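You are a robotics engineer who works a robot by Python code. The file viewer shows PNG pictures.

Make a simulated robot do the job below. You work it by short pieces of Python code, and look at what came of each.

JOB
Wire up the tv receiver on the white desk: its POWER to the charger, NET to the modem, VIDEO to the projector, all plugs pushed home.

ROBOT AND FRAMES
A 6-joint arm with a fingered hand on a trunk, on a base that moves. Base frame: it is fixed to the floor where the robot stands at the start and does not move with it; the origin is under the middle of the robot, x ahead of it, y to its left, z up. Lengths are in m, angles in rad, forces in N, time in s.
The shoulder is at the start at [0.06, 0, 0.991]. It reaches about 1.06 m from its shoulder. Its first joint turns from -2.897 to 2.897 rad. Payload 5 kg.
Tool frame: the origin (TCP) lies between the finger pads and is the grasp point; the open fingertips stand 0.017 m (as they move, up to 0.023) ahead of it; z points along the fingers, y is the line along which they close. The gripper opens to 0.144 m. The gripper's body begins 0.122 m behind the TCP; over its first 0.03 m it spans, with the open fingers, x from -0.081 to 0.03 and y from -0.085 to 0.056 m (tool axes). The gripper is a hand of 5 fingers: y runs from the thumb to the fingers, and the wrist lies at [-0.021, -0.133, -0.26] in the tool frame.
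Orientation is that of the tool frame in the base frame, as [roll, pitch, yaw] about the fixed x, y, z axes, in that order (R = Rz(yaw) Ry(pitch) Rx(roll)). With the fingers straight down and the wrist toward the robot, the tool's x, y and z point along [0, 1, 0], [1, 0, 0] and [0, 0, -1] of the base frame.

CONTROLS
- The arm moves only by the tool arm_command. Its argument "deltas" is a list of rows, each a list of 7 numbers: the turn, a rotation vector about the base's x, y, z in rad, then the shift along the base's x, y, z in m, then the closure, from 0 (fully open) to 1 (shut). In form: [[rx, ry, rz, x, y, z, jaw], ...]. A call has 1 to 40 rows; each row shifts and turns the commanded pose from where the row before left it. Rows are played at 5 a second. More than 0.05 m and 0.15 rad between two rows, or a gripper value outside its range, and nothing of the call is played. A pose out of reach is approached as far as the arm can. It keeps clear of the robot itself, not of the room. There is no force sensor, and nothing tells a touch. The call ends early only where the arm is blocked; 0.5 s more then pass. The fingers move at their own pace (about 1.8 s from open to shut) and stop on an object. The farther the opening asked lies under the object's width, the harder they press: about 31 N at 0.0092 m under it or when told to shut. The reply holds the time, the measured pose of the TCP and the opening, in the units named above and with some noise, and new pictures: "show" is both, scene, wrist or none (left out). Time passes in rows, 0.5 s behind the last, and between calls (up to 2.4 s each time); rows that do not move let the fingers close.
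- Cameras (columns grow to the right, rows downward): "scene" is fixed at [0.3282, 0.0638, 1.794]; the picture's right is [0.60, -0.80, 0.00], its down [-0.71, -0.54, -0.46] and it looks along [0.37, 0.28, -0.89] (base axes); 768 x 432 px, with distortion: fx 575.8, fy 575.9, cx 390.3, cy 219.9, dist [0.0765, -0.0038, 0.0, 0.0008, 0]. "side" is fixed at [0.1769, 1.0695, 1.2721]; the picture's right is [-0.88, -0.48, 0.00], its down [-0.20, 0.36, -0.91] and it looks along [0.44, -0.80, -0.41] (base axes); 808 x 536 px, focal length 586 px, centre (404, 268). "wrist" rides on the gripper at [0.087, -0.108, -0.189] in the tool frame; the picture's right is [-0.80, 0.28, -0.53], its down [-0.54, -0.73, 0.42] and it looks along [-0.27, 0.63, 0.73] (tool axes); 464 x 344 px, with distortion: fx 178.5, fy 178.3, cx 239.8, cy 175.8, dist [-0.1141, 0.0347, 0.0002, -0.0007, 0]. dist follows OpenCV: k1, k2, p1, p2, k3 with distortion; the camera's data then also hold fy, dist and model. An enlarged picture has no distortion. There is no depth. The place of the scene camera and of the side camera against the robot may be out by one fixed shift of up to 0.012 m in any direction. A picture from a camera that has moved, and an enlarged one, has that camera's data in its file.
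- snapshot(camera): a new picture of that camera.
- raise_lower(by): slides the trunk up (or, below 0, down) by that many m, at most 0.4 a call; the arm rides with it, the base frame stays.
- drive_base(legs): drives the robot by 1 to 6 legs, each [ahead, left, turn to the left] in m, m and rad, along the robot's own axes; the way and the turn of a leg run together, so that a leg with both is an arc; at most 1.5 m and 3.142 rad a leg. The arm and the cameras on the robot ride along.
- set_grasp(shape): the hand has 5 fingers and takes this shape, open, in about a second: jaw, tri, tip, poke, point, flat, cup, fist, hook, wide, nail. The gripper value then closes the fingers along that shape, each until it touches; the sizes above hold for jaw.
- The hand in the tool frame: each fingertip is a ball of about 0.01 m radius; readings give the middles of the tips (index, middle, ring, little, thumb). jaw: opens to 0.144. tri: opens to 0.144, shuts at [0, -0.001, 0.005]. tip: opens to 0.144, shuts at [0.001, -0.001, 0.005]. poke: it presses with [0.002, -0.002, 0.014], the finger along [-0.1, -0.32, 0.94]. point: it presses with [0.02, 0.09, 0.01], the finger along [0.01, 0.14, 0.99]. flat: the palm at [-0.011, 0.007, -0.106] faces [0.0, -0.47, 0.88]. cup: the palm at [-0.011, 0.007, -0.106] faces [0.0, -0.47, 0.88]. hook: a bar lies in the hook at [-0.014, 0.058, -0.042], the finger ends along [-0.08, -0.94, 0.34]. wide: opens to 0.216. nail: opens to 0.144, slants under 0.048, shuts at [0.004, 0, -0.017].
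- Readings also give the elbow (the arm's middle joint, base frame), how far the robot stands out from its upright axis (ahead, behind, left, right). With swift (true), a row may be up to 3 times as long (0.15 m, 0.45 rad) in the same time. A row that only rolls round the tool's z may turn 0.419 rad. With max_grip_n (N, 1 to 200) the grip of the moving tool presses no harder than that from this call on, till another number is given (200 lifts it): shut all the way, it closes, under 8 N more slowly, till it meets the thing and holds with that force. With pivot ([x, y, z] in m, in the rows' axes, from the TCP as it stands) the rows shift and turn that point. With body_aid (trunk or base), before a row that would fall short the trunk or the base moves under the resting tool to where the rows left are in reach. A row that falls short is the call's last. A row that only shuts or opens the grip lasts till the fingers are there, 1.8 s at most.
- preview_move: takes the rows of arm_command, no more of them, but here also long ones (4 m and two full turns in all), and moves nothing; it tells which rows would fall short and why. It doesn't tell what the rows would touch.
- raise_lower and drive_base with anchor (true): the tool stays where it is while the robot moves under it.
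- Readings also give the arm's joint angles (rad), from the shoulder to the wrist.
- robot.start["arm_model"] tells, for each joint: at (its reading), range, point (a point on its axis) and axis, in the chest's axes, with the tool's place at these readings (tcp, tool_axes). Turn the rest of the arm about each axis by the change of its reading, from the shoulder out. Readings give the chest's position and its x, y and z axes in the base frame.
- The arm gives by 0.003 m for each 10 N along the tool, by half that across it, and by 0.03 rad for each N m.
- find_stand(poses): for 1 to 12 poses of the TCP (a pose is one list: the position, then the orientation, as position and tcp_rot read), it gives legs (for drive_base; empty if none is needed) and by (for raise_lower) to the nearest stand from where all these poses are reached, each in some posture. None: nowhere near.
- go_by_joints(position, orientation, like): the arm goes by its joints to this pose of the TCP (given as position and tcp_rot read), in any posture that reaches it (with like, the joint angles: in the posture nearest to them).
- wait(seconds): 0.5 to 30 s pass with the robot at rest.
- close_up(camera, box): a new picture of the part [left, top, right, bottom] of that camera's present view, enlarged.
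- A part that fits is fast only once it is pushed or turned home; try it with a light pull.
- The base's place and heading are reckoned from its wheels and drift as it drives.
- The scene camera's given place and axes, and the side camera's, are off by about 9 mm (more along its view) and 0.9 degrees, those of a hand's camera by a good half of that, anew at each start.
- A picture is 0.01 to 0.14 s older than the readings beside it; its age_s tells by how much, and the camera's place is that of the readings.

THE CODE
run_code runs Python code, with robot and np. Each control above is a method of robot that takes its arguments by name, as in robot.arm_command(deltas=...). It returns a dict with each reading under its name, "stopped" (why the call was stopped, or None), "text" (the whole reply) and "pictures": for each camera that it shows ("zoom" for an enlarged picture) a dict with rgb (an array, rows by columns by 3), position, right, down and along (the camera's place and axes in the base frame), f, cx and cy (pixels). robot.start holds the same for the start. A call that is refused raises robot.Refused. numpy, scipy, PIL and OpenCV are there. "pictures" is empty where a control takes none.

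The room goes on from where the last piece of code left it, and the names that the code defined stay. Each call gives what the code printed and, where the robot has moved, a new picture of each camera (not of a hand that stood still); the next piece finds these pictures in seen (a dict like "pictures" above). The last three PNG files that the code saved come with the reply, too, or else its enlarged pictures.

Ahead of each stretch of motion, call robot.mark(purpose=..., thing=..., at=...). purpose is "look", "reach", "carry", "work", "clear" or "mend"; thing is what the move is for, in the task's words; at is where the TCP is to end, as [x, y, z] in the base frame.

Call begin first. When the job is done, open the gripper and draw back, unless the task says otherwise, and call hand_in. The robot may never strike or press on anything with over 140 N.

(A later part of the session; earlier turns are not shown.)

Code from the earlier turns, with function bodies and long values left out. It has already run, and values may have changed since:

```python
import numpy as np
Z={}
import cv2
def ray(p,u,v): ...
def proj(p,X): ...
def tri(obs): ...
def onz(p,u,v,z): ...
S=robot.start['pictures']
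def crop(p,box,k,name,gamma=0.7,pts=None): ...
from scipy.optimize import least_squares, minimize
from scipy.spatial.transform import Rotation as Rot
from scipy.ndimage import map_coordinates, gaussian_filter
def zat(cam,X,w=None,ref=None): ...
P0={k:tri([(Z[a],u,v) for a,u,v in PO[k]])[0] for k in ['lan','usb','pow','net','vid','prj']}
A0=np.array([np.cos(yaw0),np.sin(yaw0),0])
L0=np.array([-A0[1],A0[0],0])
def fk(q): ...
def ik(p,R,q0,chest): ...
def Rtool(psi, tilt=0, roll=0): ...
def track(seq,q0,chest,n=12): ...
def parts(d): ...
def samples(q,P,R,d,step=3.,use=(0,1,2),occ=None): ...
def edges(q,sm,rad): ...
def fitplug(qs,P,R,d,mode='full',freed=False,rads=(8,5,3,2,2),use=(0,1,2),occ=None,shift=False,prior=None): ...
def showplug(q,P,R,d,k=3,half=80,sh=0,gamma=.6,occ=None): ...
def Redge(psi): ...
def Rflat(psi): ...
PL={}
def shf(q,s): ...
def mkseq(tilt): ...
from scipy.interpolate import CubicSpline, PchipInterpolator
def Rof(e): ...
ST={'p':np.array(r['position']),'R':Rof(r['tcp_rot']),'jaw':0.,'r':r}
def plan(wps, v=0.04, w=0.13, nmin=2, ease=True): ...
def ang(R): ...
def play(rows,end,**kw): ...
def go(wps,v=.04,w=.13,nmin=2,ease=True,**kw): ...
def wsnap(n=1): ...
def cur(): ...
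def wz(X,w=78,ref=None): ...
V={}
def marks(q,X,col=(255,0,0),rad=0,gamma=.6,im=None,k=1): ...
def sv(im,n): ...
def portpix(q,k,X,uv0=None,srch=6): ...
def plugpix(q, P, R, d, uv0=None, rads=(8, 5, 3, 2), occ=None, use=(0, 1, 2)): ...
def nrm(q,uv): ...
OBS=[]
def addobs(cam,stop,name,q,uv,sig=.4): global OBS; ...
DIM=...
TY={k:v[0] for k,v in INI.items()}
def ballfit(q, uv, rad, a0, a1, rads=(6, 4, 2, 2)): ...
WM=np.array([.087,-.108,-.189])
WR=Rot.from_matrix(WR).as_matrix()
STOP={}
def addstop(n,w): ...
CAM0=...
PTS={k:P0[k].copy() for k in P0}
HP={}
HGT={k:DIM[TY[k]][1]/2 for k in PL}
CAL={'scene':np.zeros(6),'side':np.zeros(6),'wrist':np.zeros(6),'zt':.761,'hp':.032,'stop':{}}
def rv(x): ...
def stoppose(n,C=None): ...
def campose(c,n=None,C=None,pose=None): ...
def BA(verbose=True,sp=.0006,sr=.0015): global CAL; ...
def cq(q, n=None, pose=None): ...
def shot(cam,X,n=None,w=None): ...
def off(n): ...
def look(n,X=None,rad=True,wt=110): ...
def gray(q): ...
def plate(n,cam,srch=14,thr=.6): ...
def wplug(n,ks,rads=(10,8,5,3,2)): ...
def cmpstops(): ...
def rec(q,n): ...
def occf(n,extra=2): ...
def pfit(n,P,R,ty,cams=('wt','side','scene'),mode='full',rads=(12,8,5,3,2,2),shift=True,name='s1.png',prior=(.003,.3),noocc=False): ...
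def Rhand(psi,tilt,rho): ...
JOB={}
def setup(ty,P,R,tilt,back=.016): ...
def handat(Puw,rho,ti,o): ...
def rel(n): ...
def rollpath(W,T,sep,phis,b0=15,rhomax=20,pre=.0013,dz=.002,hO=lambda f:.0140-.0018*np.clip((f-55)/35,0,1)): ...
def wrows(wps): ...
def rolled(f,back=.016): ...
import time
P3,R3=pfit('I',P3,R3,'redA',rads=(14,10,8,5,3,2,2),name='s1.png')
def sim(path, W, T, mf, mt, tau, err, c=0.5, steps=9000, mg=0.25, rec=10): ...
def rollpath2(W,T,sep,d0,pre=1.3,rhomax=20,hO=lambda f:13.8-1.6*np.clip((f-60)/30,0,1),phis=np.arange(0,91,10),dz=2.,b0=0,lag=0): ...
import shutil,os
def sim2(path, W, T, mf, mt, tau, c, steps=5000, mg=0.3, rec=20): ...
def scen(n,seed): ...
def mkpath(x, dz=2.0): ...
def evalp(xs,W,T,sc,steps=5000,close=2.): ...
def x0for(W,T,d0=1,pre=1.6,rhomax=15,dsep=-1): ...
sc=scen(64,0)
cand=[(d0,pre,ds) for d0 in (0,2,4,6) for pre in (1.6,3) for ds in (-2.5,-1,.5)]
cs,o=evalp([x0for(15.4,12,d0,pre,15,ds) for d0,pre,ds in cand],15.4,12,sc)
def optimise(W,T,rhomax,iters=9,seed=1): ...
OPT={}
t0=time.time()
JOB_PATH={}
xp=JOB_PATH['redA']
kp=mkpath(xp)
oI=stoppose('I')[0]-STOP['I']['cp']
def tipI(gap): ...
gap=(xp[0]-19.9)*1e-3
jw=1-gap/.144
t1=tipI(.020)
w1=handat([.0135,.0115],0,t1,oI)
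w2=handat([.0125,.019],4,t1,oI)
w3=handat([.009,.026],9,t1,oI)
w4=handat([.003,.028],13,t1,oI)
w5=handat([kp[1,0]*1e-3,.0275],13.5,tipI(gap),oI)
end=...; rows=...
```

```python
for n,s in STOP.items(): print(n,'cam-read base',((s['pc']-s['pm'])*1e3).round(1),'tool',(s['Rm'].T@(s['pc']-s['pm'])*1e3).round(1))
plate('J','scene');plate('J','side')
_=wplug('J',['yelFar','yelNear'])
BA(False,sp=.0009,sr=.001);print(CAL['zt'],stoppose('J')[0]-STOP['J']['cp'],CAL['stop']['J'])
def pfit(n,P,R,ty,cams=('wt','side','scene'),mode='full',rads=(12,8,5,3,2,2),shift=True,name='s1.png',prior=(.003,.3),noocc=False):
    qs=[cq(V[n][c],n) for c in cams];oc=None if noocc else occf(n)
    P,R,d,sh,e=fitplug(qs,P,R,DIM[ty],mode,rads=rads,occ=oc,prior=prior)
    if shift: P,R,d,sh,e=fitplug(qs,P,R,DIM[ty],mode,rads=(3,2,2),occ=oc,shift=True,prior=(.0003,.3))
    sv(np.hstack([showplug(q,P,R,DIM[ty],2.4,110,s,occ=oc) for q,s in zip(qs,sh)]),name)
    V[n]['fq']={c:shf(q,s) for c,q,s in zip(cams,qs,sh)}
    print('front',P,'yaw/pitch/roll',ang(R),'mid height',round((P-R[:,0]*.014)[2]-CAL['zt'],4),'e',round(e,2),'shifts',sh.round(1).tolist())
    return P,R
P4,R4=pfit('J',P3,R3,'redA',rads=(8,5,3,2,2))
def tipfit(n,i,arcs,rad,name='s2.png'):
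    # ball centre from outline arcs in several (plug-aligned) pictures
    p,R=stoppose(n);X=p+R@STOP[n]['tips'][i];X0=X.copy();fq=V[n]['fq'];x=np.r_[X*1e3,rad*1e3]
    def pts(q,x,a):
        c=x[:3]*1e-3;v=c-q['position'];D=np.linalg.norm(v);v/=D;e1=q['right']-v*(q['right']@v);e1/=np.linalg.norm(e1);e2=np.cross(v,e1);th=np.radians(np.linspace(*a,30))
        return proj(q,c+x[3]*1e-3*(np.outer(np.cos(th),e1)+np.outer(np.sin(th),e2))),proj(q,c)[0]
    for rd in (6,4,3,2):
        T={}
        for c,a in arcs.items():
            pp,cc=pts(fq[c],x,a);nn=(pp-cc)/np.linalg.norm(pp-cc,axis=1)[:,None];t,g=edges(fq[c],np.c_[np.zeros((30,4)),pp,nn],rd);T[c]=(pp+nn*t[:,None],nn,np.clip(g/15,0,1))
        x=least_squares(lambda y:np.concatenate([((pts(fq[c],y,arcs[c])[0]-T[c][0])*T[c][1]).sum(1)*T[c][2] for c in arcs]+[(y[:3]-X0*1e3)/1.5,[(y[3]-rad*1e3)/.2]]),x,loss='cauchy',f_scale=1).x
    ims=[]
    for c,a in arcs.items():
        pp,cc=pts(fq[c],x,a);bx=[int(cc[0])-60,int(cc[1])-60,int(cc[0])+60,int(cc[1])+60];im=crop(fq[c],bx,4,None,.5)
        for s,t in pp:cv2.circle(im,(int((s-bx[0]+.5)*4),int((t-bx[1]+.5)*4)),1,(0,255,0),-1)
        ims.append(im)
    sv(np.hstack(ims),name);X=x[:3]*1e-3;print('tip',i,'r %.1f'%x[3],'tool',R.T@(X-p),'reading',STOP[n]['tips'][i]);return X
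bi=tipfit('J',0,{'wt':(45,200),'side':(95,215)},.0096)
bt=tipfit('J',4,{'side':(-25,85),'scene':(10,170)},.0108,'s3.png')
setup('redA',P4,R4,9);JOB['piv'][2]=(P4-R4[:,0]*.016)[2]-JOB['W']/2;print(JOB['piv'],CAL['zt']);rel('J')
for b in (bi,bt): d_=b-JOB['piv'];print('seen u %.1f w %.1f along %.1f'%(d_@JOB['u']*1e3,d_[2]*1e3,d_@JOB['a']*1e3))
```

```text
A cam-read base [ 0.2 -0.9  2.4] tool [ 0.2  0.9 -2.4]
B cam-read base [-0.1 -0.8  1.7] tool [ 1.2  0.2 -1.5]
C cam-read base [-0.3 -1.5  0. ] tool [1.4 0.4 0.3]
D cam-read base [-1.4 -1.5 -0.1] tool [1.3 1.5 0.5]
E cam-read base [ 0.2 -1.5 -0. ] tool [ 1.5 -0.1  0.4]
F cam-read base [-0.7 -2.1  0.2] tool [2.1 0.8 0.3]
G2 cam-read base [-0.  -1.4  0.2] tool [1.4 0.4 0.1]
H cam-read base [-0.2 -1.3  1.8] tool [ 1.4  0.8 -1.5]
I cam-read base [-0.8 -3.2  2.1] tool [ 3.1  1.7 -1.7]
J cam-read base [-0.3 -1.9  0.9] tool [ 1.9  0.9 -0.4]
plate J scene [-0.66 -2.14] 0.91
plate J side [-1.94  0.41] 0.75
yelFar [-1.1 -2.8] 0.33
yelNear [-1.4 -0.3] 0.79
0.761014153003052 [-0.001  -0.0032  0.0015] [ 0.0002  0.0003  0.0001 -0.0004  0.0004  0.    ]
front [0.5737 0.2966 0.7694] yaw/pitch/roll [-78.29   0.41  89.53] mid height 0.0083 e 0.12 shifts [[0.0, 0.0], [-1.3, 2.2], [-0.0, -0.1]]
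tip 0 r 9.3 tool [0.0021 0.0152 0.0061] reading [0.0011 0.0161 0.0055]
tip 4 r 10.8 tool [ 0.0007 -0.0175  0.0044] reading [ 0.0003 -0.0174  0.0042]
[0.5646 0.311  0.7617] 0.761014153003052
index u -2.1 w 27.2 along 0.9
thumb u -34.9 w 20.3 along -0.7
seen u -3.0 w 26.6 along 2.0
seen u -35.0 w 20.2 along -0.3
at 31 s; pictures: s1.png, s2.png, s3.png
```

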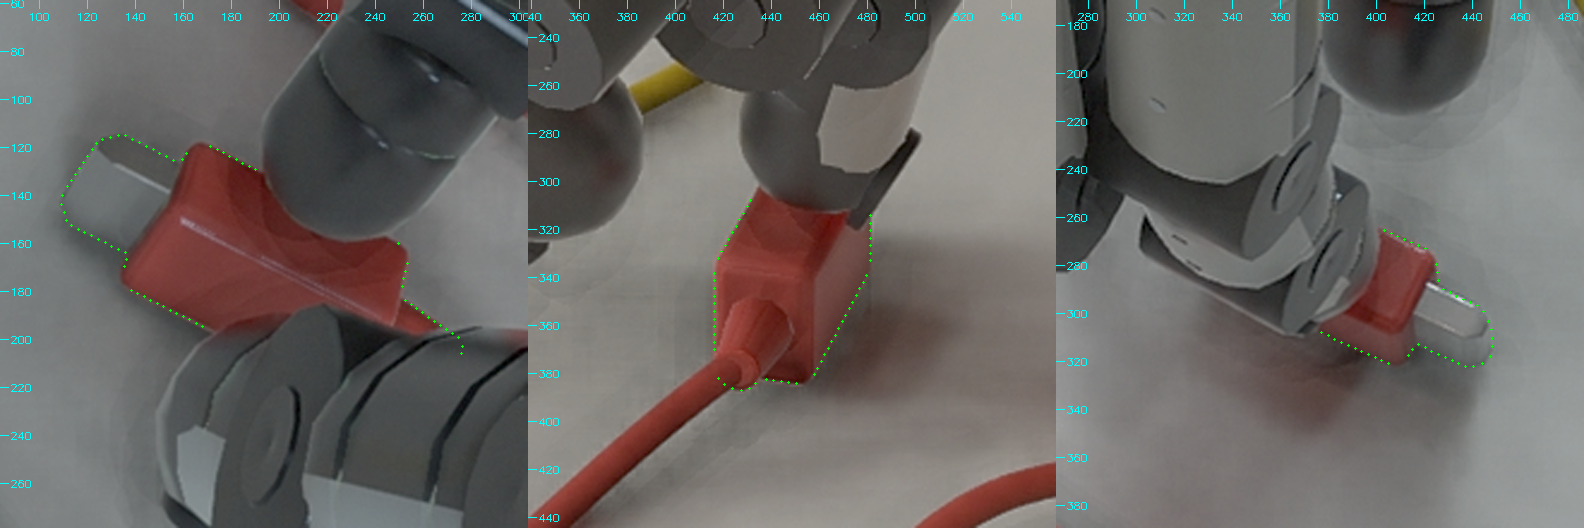

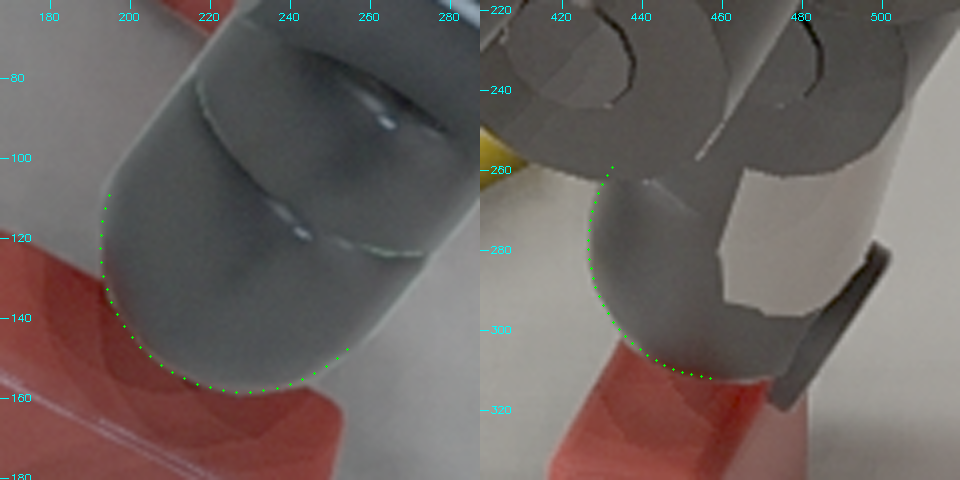

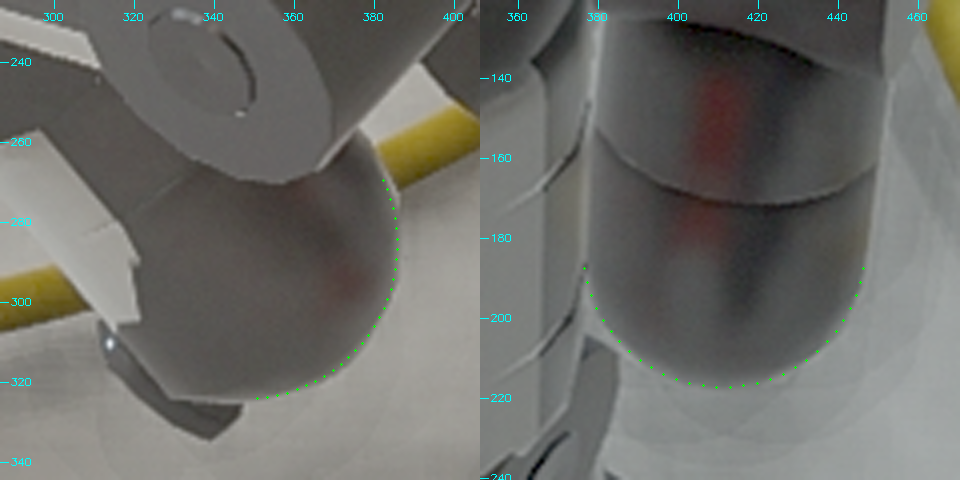

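```python
def rollrows(n,bi,kp,along=0.,sub=2):
    p,R=stoppose(n);ti=R.T@(bi-p);o=p-STOP[n]['cp']-JOB['a']*along;K=kp[1:];wps=[]
    wps.append((*handat([K[0,0]*1e-3,K[0,1]*1e-3+.004],K[0,4],ti,o),None))
    s=np.arange(0,len(K)-1+1e-6,1/sub);sp=PchipInterpolator(np.arange(len(K)),K)
    for x in sp(s): wps.append((*handat(x[:2]*1e-3,x[4],ti,o),None))
    return wrows(wps)
rows,end=rollrows('J',bi,kp,.0005);print(robot.preview_move(deltas=rows.tolist())['text'])
robot.mark(purpose='work',thing='red power cable, USB plug (roll it flat into the pinch)',at=end[0].tolist())
r=play(rows,end)
K_=look('K',wt=90)
```

```text
every row is in reach
fingertips at the last pose, as now bent (base frame): [[0.542, 0.309, 0.77], [0.558, 0.337, 0.84], [0.558, 0.362, 0.848], [0.556, 0.38, 0.855], [0.574, 0.317, 0.772]]
t 33.6 rows 12 pos [0.5581, 0.3152, 0.7766] err mm [ 0.  -0.1  0.9] rot err deg [-0.12 -0.26  0.  ] open 0.0143 
 tips [0.0011, 0.0161, 0.0055] [0.0003, -0.0199, 0.0035] q [-0.033, 0.457, 0.0, 1.581, -0.97, 2.143, 2.323]
stop K cmd [0.5581 0.3153 0.7757] read-cmd [ 0.  -0.1  0.9] cam-cmd [-1.2 -2.5  1.8] rot read [-0.12 -0.26  0.  ] cam [-0.02 -0.27 -0.1 ]
at 34 s; pictures: scene, wrist, side, s1.png, s2.png, s3.png
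```

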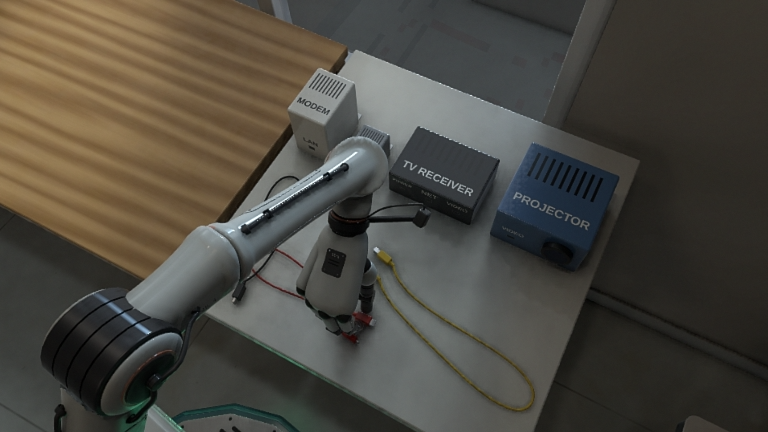

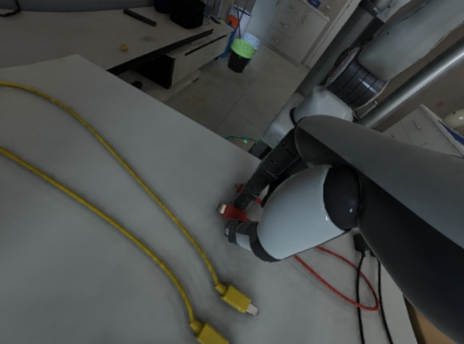

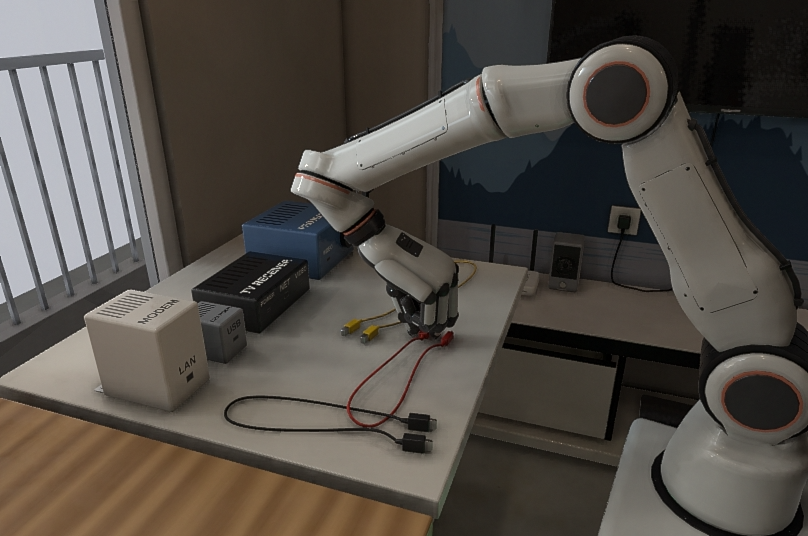

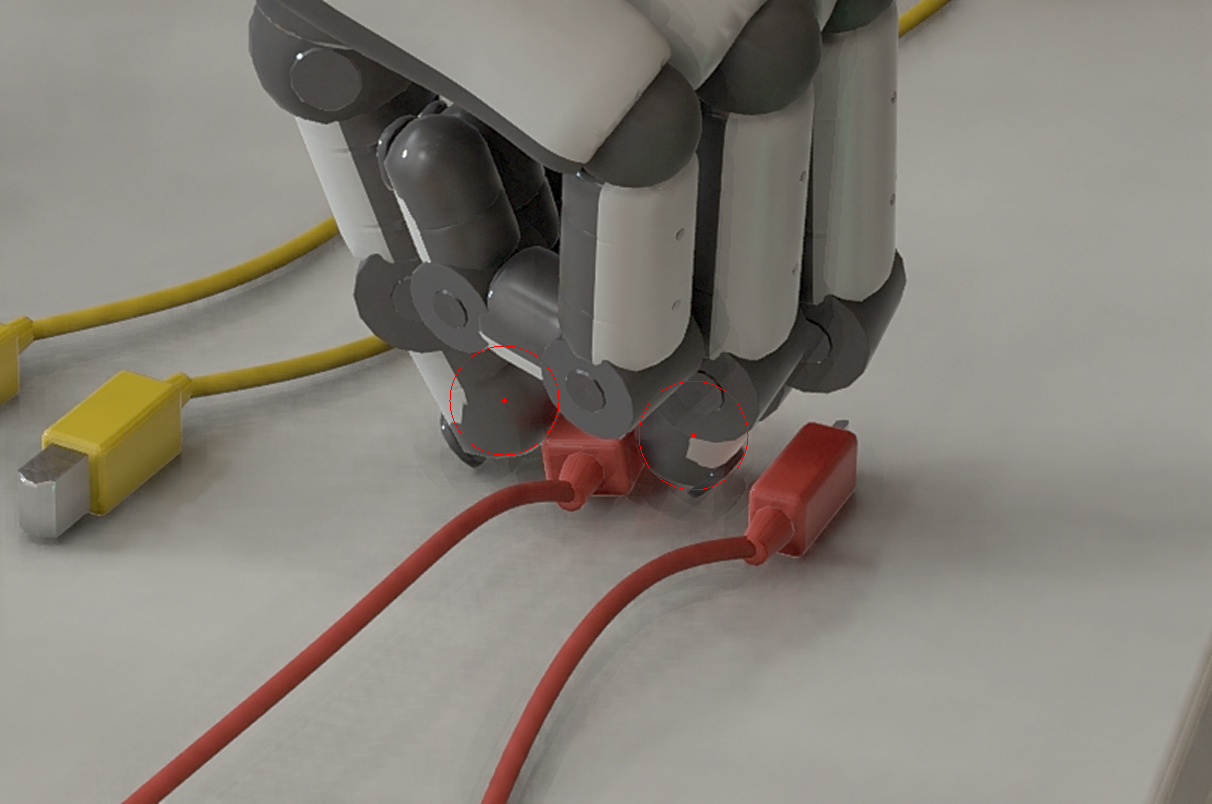

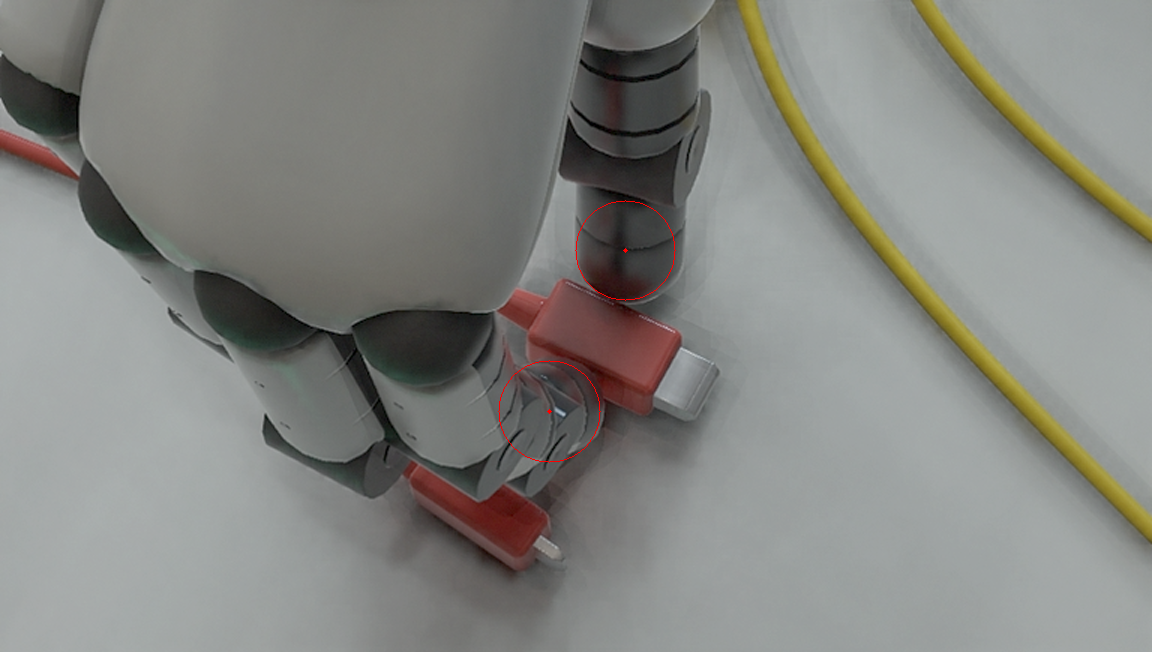

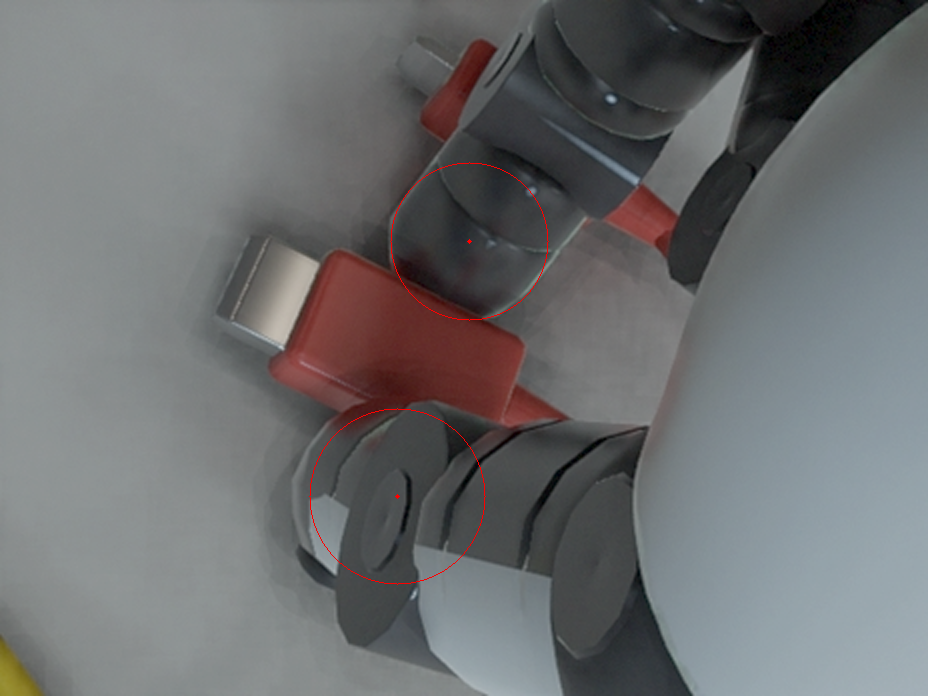

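```python
plate('K','scene');plate('K','side')
BA(False,sp=.0009,sr=.001)
P5,R5=pfit('K',*rolled(82),'redA',rads=(12,8,5,3,2,2))
def inhand(n,P,R):
    p,Rh=stoppose(n);Pt=Rh.T@(P-p);Rt=Rh.T@R;print('in hand: front',(Pt*1e3).round(1),'angles',ang(Rot.from_euler('x',180,degrees=True).as_matrix()@Rt),'tips in plug frame',[(R.T@(p+Rh@STOP[n]['tips'][i]-P)*1e3).round(1) for i in (0,4)]);return Pt,Rt
Pt,Rt=inhand('K',P5,R5)
```

```text
plate K scene [-0.13 -1.39] 0.9
plate K side [-0.07 -2.17] 0.76
front [0.5618 0.2952 0.7688] yaw/pitch/roll [-78.69   0.05  -5.91] mid height 0.0078 e 0.26 shifts [[0.0, 0.0], [-1.6, 2.3], [2.1, 0.7]]
in hand: front [16.6 -1.2 12. ] angles [-0.31 -9.03 -5.77] tips in plug frame [array([-16.2, -17.7,   2.2]), array([-17.5,  17.9,   7.7])]
at 34 s; pictures: s1.png
```

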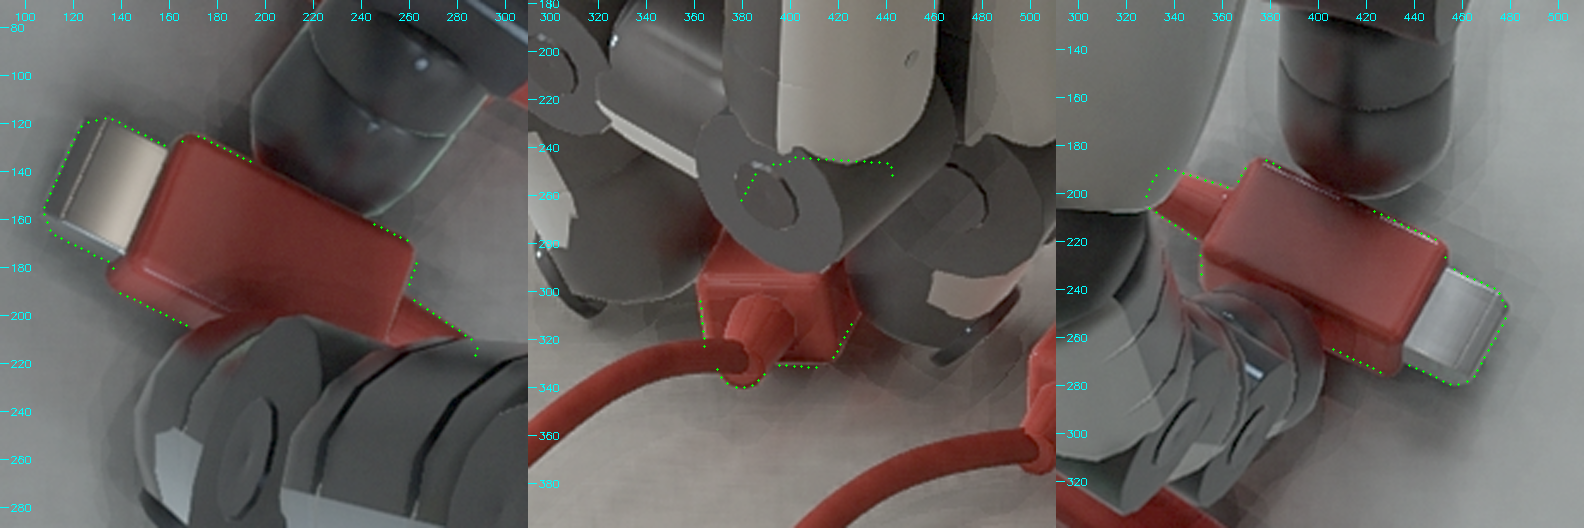

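```python
tgt=np.array([.675,.465,.815])
robot.mark(purpose='carry',thing='red power cable, USB plug to the charger',at=tgt.tolist())
r=play(*wrows([(None,None,1.)]),max_grip_n=26)
rows,end=plan([(ST['p']+[0,0,.012],None,None),(ST['p']+[.012,.015,.04],Rhand(-68,9,0),None),(tgt,Rhand(-15,9,0),None)],v=.03,w=.11)
print(robot.preview_move(deltas=rows.tolist())['text'])
r=play(rows,end)
L_=look('L',wt=90)
```

```text
t 34.5 rows 1 pos [0.5577, 0.3151, 0.7765] err mm [-0.4 -0.2  0.8] rot err deg [ 0.01 -0.01 -0.09] open 0.0105 
 tips [0.0023, 0.014, 0.0064] [-0.004, -0.0154, 0.0033] q [-0.033, 0.459, 0.0, 1.58, -0.974, 2.149, 2.318]
every row is in reach
fingertips at the last pose, as now bent (base frame): [[0.674, 0.449, 0.81], [0.652, 0.475, 0.891], [0.63, 0.485, 0.898], [0.612, 0.49, 0.903], [0.675, 0.48, 0.812]]
t 38.4 rows 14 pos [0.674, 0.4636, 0.8153] err mm [-1.  -1.4  0.3] rot err deg [-0.16 -0.01 -0.21] open 0.0104 
 tips [0.0009, 0.0131, 0.0064] [0.0012, -0.0162, 0.0045] q [-0.389, 0.471, 0.0, 1.463, -1.183, 1.871, 1.805]
stop L cmd [0.675 0.465 0.815] read-cmd [-1.  -1.4  0.3] cam-cmd [-0.2 -3.6  1.6] rot read [-0.16 -0.01 -0.21] cam [-0.09  0.06 -0.28]
at 38 s; pictures: scene, wrist, side, s1.png, s2.png, s3.png
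```

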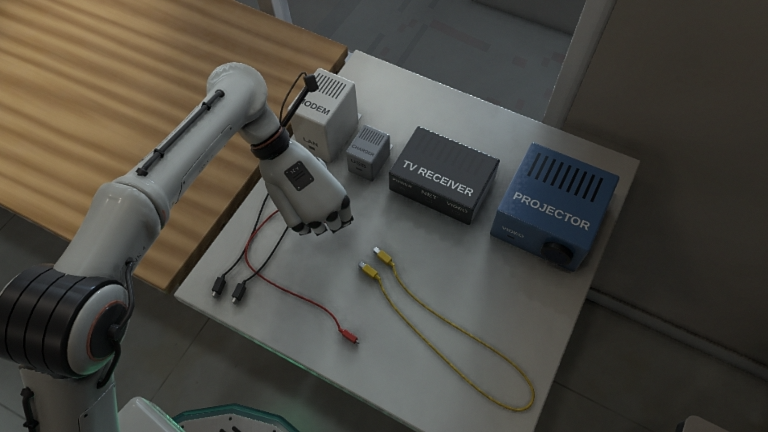

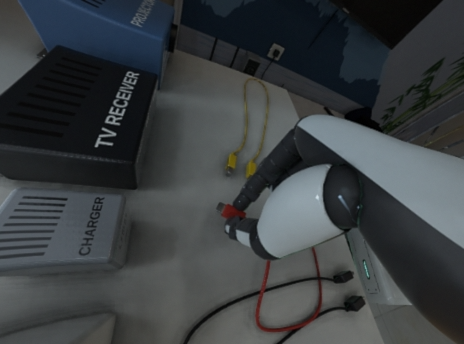

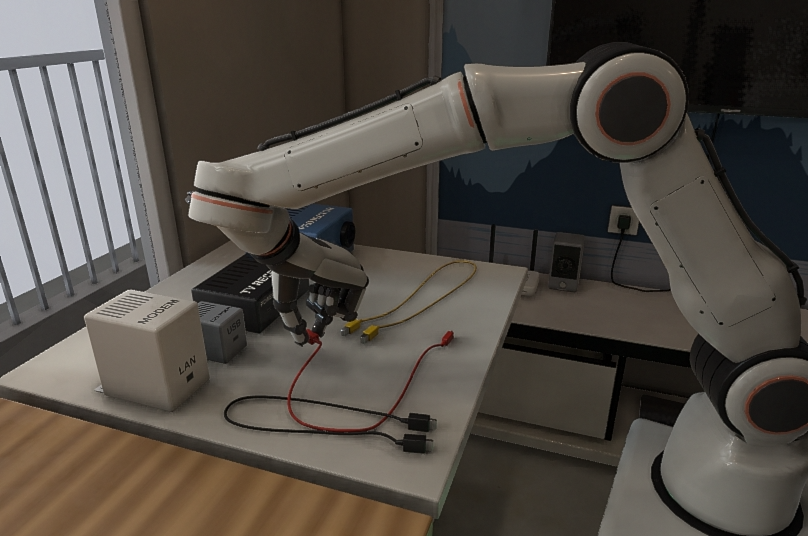

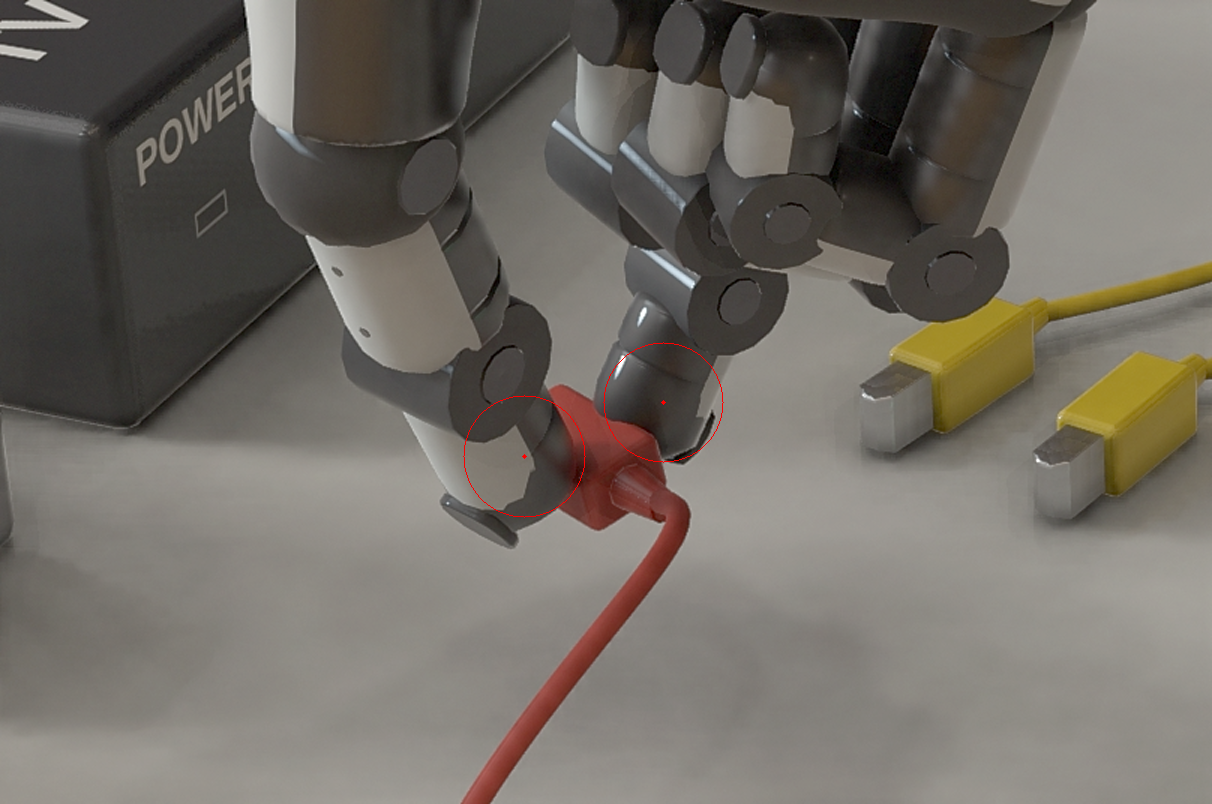

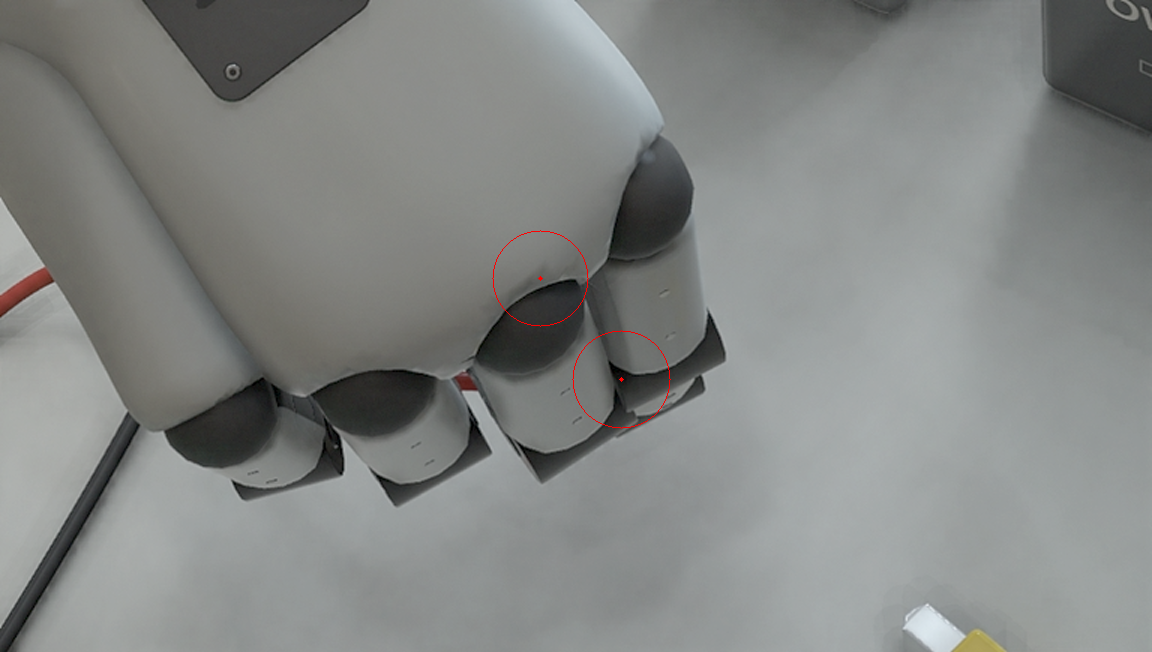

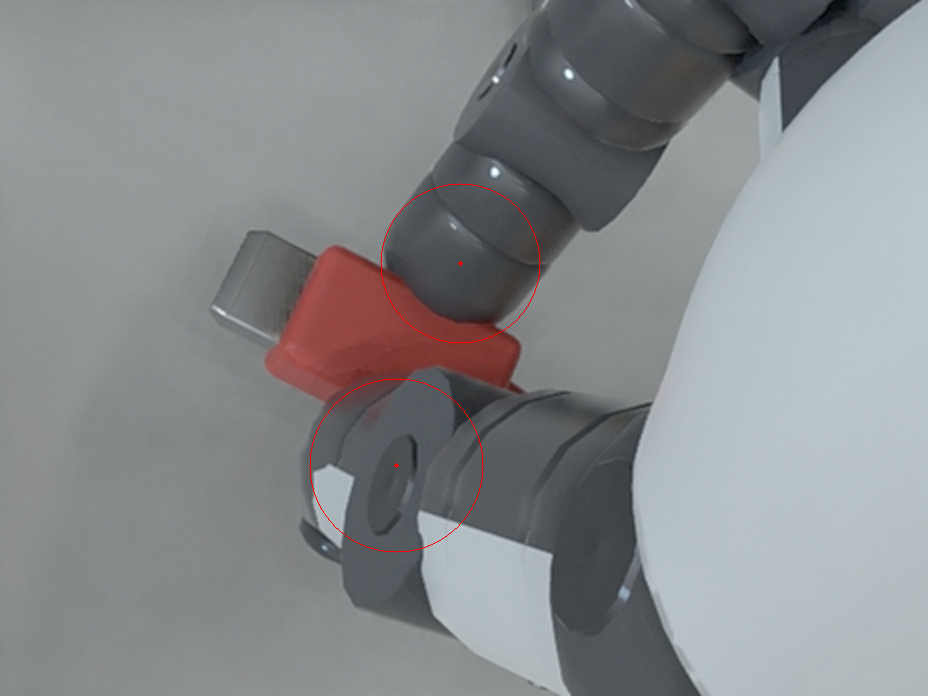

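```python
plate('L','scene')
_=wplug('L',['yelFar'],rads=(14,10,8,5,3,2))
for k in ('blkR','blkL','redC'):
    q=shot('scene',PTS[k]);uv,e=plugpix(q,PTS[k]+PL[k][1][:,0]*.014,PL[k][1],DIM[TY[k]],None,(6,4,3,2));print(k,'moved px',(uv-proj(q,PTS[k])[0]).round(1),e)
BA(False,sp=.0009,sr=.001);print(CAL['stop']['L'])
p,R=stoppose('L')
P6,R6=pfit('L',p+R@Pt,R@Rt,'redA',cams=('wt','side'),rads=(10,8,5,3,2,2))
Pt6,Rt6=inhand('L',P6,R6)
ims=[]
for k in ('usb','pow','net'):
    q=shot('wrist',PTS[k],'L',90);V['L'][k]=q;ims.append(marks(q,PTS[k]))
sv(np.hstack(ims),'s2.png')
```

```text
plate L scene [-1.71 -3.53] 0.97
yelFar [ 2.3 -4.1] 0.25
blkR moved px [ 0.3 -0.6] 0.24009458541924952
blkL moved px [-2.3  0.5] 0.8422776128449387
redC moved px [-0.5  0.1] 0.24079111520116525
[ 0.0002  0.0008 -0.0005  0.0002  0.0002 -0.0001]
front [0.6931 0.457  0.8051] yaw/pitch/roll [-16.97  -0.84  -4.94] mid height 0.0442 e 0.22 shifts [[0.0, 0.0], [-2.9, 1.4]]
in hand: front [16.9  0.2 13.8] angles [-1.72 -9.79 -5.04] tips in plug frame [array([-16.6, -13.7,   3.5]), array([-17.5,  15.3,   7.8])]
at 38 s; pictures: s1.png, s2.png
```

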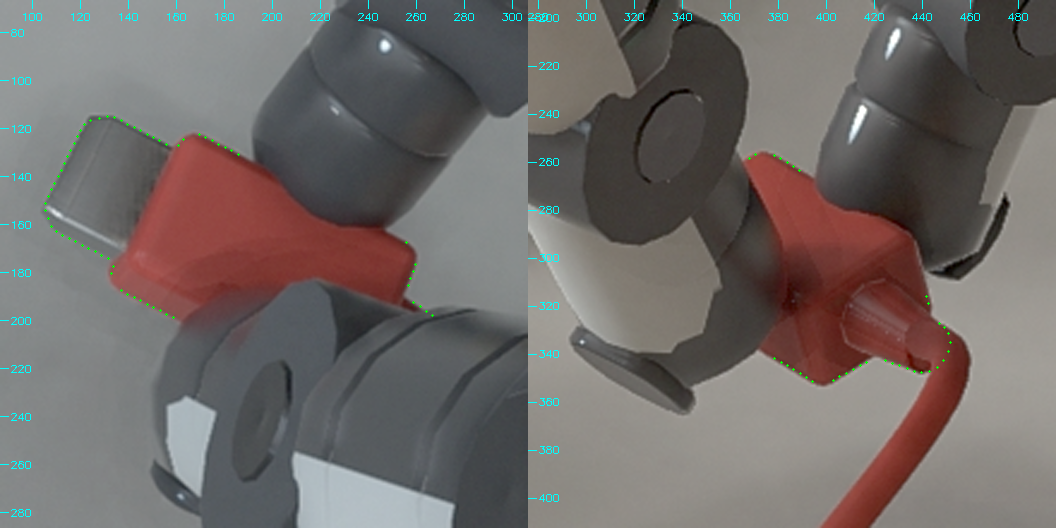

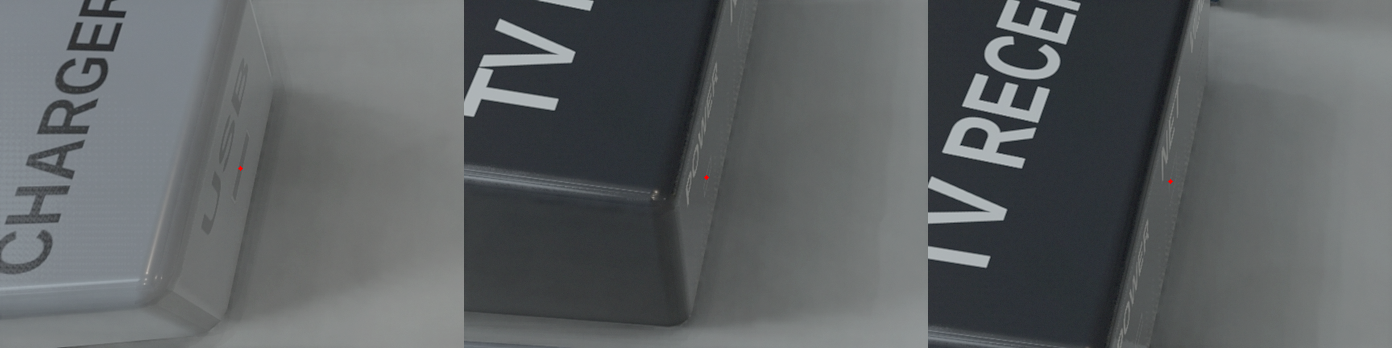

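```python
for k in Z: Z[k]['cam']='scene' if k[0] in 'sp' else 'side'
LM={'t_mod':('s1',(283,154),.020),'t_chg':('s1',(448,302),.014),'t_tv':('s2',(235,160),.014),'t_rec':('s2',(365,210),.014),'t_ver':('s2',(470,255),.014),'t_pro':('s3',(310,88),.016),'t_tor':('s3',(520,180),.016)}
def patch(q,X,hw,sh=(0,0)):
    a,b=np.meshgrid(np.linspace(-.008,.008,33),np.linspace(-hw,hw,71));P=X+a.ravel()[:,None]*A0+b.ravel()[:,None]*L0;uv=proj(q,P)
    if 'hp' not in q: g=gray(q);q['hp']=gaussian_filter(g,.9)-gaussian_filter(g,6)
    return uv
def samp(q,uv):
    v=map_coordinates(q['hp'],[uv[:,1],uv[:,0]],order=1);return (v-v.mean())/(v.std()+1e-9)
def lmatch(k,q,srch=14,X=None):
    z,uv0,hw=LM[k];ref=cq(Z[z]);X=PTS[k] if X is None else X;Xr=onz(ref,*uv0,X[2]);t=samp(ref,patch(ref,Xr,hw));uv=patch(q,Xr,hw)
    f=lambda s:-(samp(q,uv+s)*t).mean()
    b=np.array(min([(a,b) for a in range(-srch,srch+1,2) for b in range(-srch,srch+1,2)],key=f),float)
    r=minimize(f,b,method='Nelder-Mead',options=dict(initial_simplex=np.vstack([b,b+np.eye(2)])));return proj(q,Xr)[0]+r.x,-r.fun,r.x
for k,zs,z0 in (('t_mod',None,.89),('t_chg',None,.83),('t_tv','q4',.823),('t_rec','q4',.823),('t_ver','q4',.823),('t_pro','q5',.85),('t_tor','q5',.85)):
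    z,uv0,hw=LM[k];ref=cq(Z[z]);q=cq(Z[zs]) if zs else shot('side',onz(ref,*uv0,z0))
    zz=max(np.arange(z0-.02,z0+.02,.0005),key=lambda h:(samp(ref,patch(ref,onz(ref,*uv0,h),hw))*samp(q,patch(q,onz(ref,*uv0,h),hw))).mean())
    PTS[k]=onz(ref,*uv0,zz);uv,c,s=lmatch(k,q,4);print(k,PTS[k],round(c,2),s.round(1))
    addobs('scene',None,k,ref,uv0,.5);addobs('side',None,k,q,uv,.6)
def wland(n,ks,thr=.6):
    for k in ks:
        o,Rc=campose('wrist',n);uv=proj(cq(dict(S['wrist'],cam='wrist'),n),PTS[k])[0]
        if not(15<uv[0]<450 and 15<uv[1]<330): print(k,'out of view');continue
        q=shot('wrist',PTS[k],n,90);V[n][k]=q
        if k in LM: uv,c,s=lmatch(k,q)
        print(n,k,round(c,2),s.round(1))
        if c>thr:addobs('wrist',n,k,q,uv,.7)
wland('L',list(LM))
uv,e=portpix(V['L']['usb'],'usb',PTS['usb'],(239,177),4);print(uv,e)
sv(crop(V['L']['usb'],[200,130,280,220],8,None,1),'s1.png')
```

```text
t_mod [0.806  0.6177 0.892 ] 0.93 [1.  0.4]
t_chg [0.8133 0.5068 0.8315] 0.89 [0.7 0.2]
t_tv [0.8403 0.4128 0.8265] 0.97 [0.3 0.2]
t_rec [0.8536 0.3512 0.8265] 0.98 [0.1 0.1]
t_ver [0.8622 0.3012 0.8265] 0.98 [0.1 0. ]
t_pro [0.8898 0.1885 0.862 ] 0.96 [-0.1  0.2]
t_tor [0.9039 0.0979 0.862 ] 0.94 [0. 0.]
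t_mod out of view
L t_chg 0.64 [ 2.1 -4.3]
L t_tv 0.94 [ 1.8 -2.8]
L t_rec 0.96 [ 2.3 -2.3]
L t_ver 0.97 [ 2.4 -1.8]
L t_pro 0.97 [ 2.9 -0.4]
t_tor out of view
[242.9439 180.3632] 0.8318537821009775
at 38 s; pictures: s1.png
```

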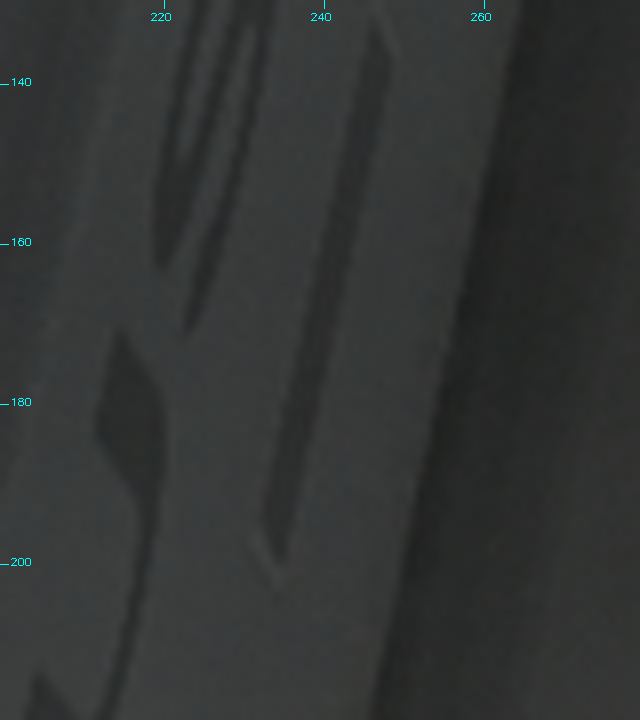

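```python
addobs('wrist','L','usb',V['L']['usb'],(240,165.3),1.)
def BA(verbose=True,sp=.0006,sr=.001,nf=25,only=None):
    global CAL
    sn=list(STOP);pn=list(PTS);hn=list(HP);ns=len(sn);npn=len(pn)
    x0=np.r_[CAL['scene'],CAL['side'],CAL['wrist'],CAL['zt'],CAL['hp'],CAL.get('c0',np.zeros(6)),np.concatenate([CAL['stop'].get(n,np.zeros(6)) for n in sn]),np.concatenate([PTS[n] for n in pn]+[HP[n] for n in hn])]
    O=[o for o in OBS if (o[1] is None or o[1] in STOP) and (o[2] in PTS or o[2] in HP or o[2] in('ix','th'))]
    ci=np.array([{'scene':0,'side':1,'wrist':2}[o[0]] for o in O]);si=np.array([sn.index(o[1]) if o[1] else 0 for o in O]);isP=np.array([o[2] in PTS for o in O])
    pi=np.array([pn.index(o[2]) if o[2] in PTS else npn+hn.index(o[2]) if o[2] in HP else -1 for o in O]);fx=np.array([STOP[o[1]]['tips'][0 if o[2]=='ix' else 4] if o[2] in('ix','th') else np.zeros(3) for o in O])
    XY=np.array([o[3] for o in O]);SG=np.array([o[4]*(2 if o[2] in('ix','th') else 1) for o in O]);S0=np.array([STOP[n]['p'] for n in sn]);SR=np.array([STOP[n]['R'] for n in sn]);PM=np.array([STOP[n]['pm'] for n in sn])
    hi=[(pn.index(k),HGT[k]) for k in pn if k in HGT];po=[pn.index(k) for k in pn if k in P0]
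    def f(x,rep=False):
        s=x[26:26+6*ns].reshape(-1,6);Q=x[26+6*ns:].reshape(-1,3);p=S0+s[:,:3];R=Rot.from_rotvec(s[:,3:]).as_matrix()@SR
        X=np.where((pi>=0)[:,None],Q[pi],fx);X=np.where(isP[:,None],X,p[si]+np.einsum('nij,nj->ni',R[si],X))
        ow=p+R@(WM+x[12:15]);Rw=R@(rv(x[15:18])@WR);of=np.array([CAM0['scene'][0]+x[:3],CAM0['side'][0]+x[6:9],np.zeros(3)]);Rf=np.array([rv(x[3:6])@CAM0['scene'][1],rv(x[9:12])@CAM0['side'][1],np.eye(3)])
        w=ci==2;o=np.where(w[:,None],ow[si],of[ci]);Rc=np.where(w[:,None,None],Rw[si],Rf[ci]);y=np.einsum('nji,nj->ni',Rc,X-o);e=y[:,:2]/y[:,2:]-XY
        if rep:
            for oo,a,z,g in zip(O,e,y[:,2],SG):
                if np.abs(a/g).max()>rep:print(oo[:3],(a*z*1e3).round(2),'mm')
        res=[(e/SG[:,None]).ravel(),(CAM0['scene'][1].T@x[:3])/[.008,.008,.02],(CAM0['side'][1].T@x[6:9])/[.008,.008,.02],x[3:6]/.011,x[9:12]/.011,(WR.T@x[12:15])/[.004,.004,.012],x[15:18]/.007]
        res+=[((s[:,:3]-x[20:23]-SR@x[23:26])/sp).ravel(),((p-PM)/.0008).ravel(),(s[:,3:]/sr).ravel(),x[20:23]/.002,x[23:26]/.001]
        res+=[[(Q[i,2]-x[18]-h)/.0003 for i,h in hi],(Q[po,2]-x[18]-x[19])/.0002]
        return np.concatenate(res)
    r=least_squares(f,x0,loss='soft_l1',f_scale=2,x_scale=.001,max_nfev=nf);x=r.x
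    CAL={'scene':x[:6],'side':x[6:12],'wrist':x[12:18],'zt':x[18],'hp':x[19],'c0':x[20:26],'stop':{n:x[26+6*j:32+6*j] for j,n in enumerate(sn)}}
    Q=x[26+6*ns:].reshape(-1,3);PTS.update(dict(zip(pn,Q)));HP.update(dict(zip(hn,Q[npn:])))
    if verbose:
        f(x,2.2);print('cost',round(r.cost,1),'dof',len(r.fun)-len(x),'zt %.4f hp %.4f'%(CAL['zt'],CAL['hp']),'c0',(CAL['c0']*1e3).round(1))
        for c in ('scene','side','wrist'):print(c,(CAL[c][:3]*1e3).round(1),np.degrees(CAL[c][3:]).round(2))
        for k in P0:print(k,PTS[k])
BA();cmpstops()
for nm,z,a,b,k in (('modem','s1',(200,166),(316,217),'t_mod'),('charger','s1',(393,307),(470,342),'t_chg'),('receiver','s2',(150,187),(505,341),'t_rec'),('projector','s3',(192,131),(572,303),'t_pro')):
    q=cq(Z[z]);d_=onz(q,*a,PTS[k][2])-onz(q,*b,PTS[k][2]);print(nm,np.degrees(np.arctan2(d_[1],d_[0]))-90)
for a,b in (('lan','prj'),('pow','vid'),('usb','pow'),('t_pro','t_tor')): d_=PTS[a]-PTS[b];print(a,b,np.degrees(np.arctan2(d_[1],d_[0]))-90)
```

```text
('wrist', 'A', 'yelNear') [-0.77  0.21] mm
('wrist', 'B', 'yelNear') [-0.16  0.46] mm
('wrist', 'C', 'yelFar') [-0.06 -0.5 ] mm
('wrist', 'C', 'yelNear') [0.   0.79] mm
('wrist', 'F', 'yelNear') [-0.08 -0.37] mm
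cost 88.9 dof 307 zt 0.7605 hp 0.0319 c0 [-0.2  1.6 -0.4 -0.1 -0.6  0.4]
scene [  9.9   2.2 -26.6] [0.7  0.12 0.18]
side [ 8.2 -2.7 -6.6] [0.1  0.02 0.07]
wrist [-3.8  6.7 11.7] [0.24 0.17 0.32]
lan [0.7731 0.6138 0.7926]
usb [0.7913 0.5051 0.7923]
pow [0.8072 0.4089 0.7924]
net [0.8171 0.3517 0.7924]
vid [0.8265 0.2944 0.7923]
prj [0.8448 0.1833 0.7924]
A true-cmd [ 0.5  2.  -1. ] true-read [-0.1  1.5 -0.1] true-cam [-0.3  2.4 -2.5] rot-cmd [ 0.14 -0.03 -0.06]
B true-cmd [1.2 1.1 0.1] true-read [0.1 0.9 0.3] true-cam [ 0.3  1.7 -1.4] rot-cmd [-0.17  0.04  0.06]
C true-cmd [-0.3  1.   0.4] true-read [ 0.1  0.4 -0.3] true-cam [ 0.4  1.9 -0.3] rot-cmd [-0.15  0.17 -0.09]
D true-cmd [0.7 0.3 0.3] true-read [-0.2 -0.2 -0.4] true-cam [ 1.1  1.3 -0.3] rot-cmd [-0.08  0.15 -0.02]
E true-cmd [0.1 0.5 0.8] true-read [ 0.9 -0.1 -0.8] true-cam [ 0.7  1.5 -0.8] rot-cmd [-0.17  0.25 -0.14]
F true-cmd [0.  0.6 2.5] true-read [-0.4  0.1  0.1] true-cam [ 0.3  2.3 -0.1] rot-cmd [-0.28 -0.11 -0.11]
G2 true-cmd [-0.1 -0.6  0.3] true-read [-0.1 -1.  -0.2] true-cam [-0.1  0.4 -0.4] rot-cmd [-0.18 -0.02  0.05]
H true-cmd [-0.7 -1.2  0.4] true-read [ 0.2 -0.7  0.8] true-cam [ 0.3  0.6 -1. ] rot-cmd [-0.07  0.13  0.04]
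I true-cmd [-0.8 -0.6  0.7] true-read [-0.5 -0.6  0.2] true-cam [ 0.3  2.5 -1.9] rot-cmd [-0.05 -0.   -0.03]
J true-cmd [-0.7 -1.4  0.6] true-read [0.2 0.2 0. ] true-cam [ 0.5  2.1 -0.8] rot-cmd [-0.2  0.2 -0.1]
K true-cmd [-0.5 -0.6  1.5] true-read [-0.5 -0.5  0.6] true-cam [ 0.7  1.9 -0.3] rot-cmd [-0.02 -0.27 -0.1 ]
L true-cmd [-0.6 -1.4  0.1] true-read [ 0.4 -0.  -0.2] true-cam [-0.4  2.2 -1.5] rot-cmd [-0.07  0.08 -0.22]
modem 9.20972599595703
charger 8.836043282351369
receiver 9.960512712315662
projector 8.67860986499501
lan prj 9.457684513127674
pow vid 9.557265661652778
usb pow 9.372833010860788
t_pro t_tor 8.959957646615791
at 38 s; pictures: none, as the robot has not moved
```

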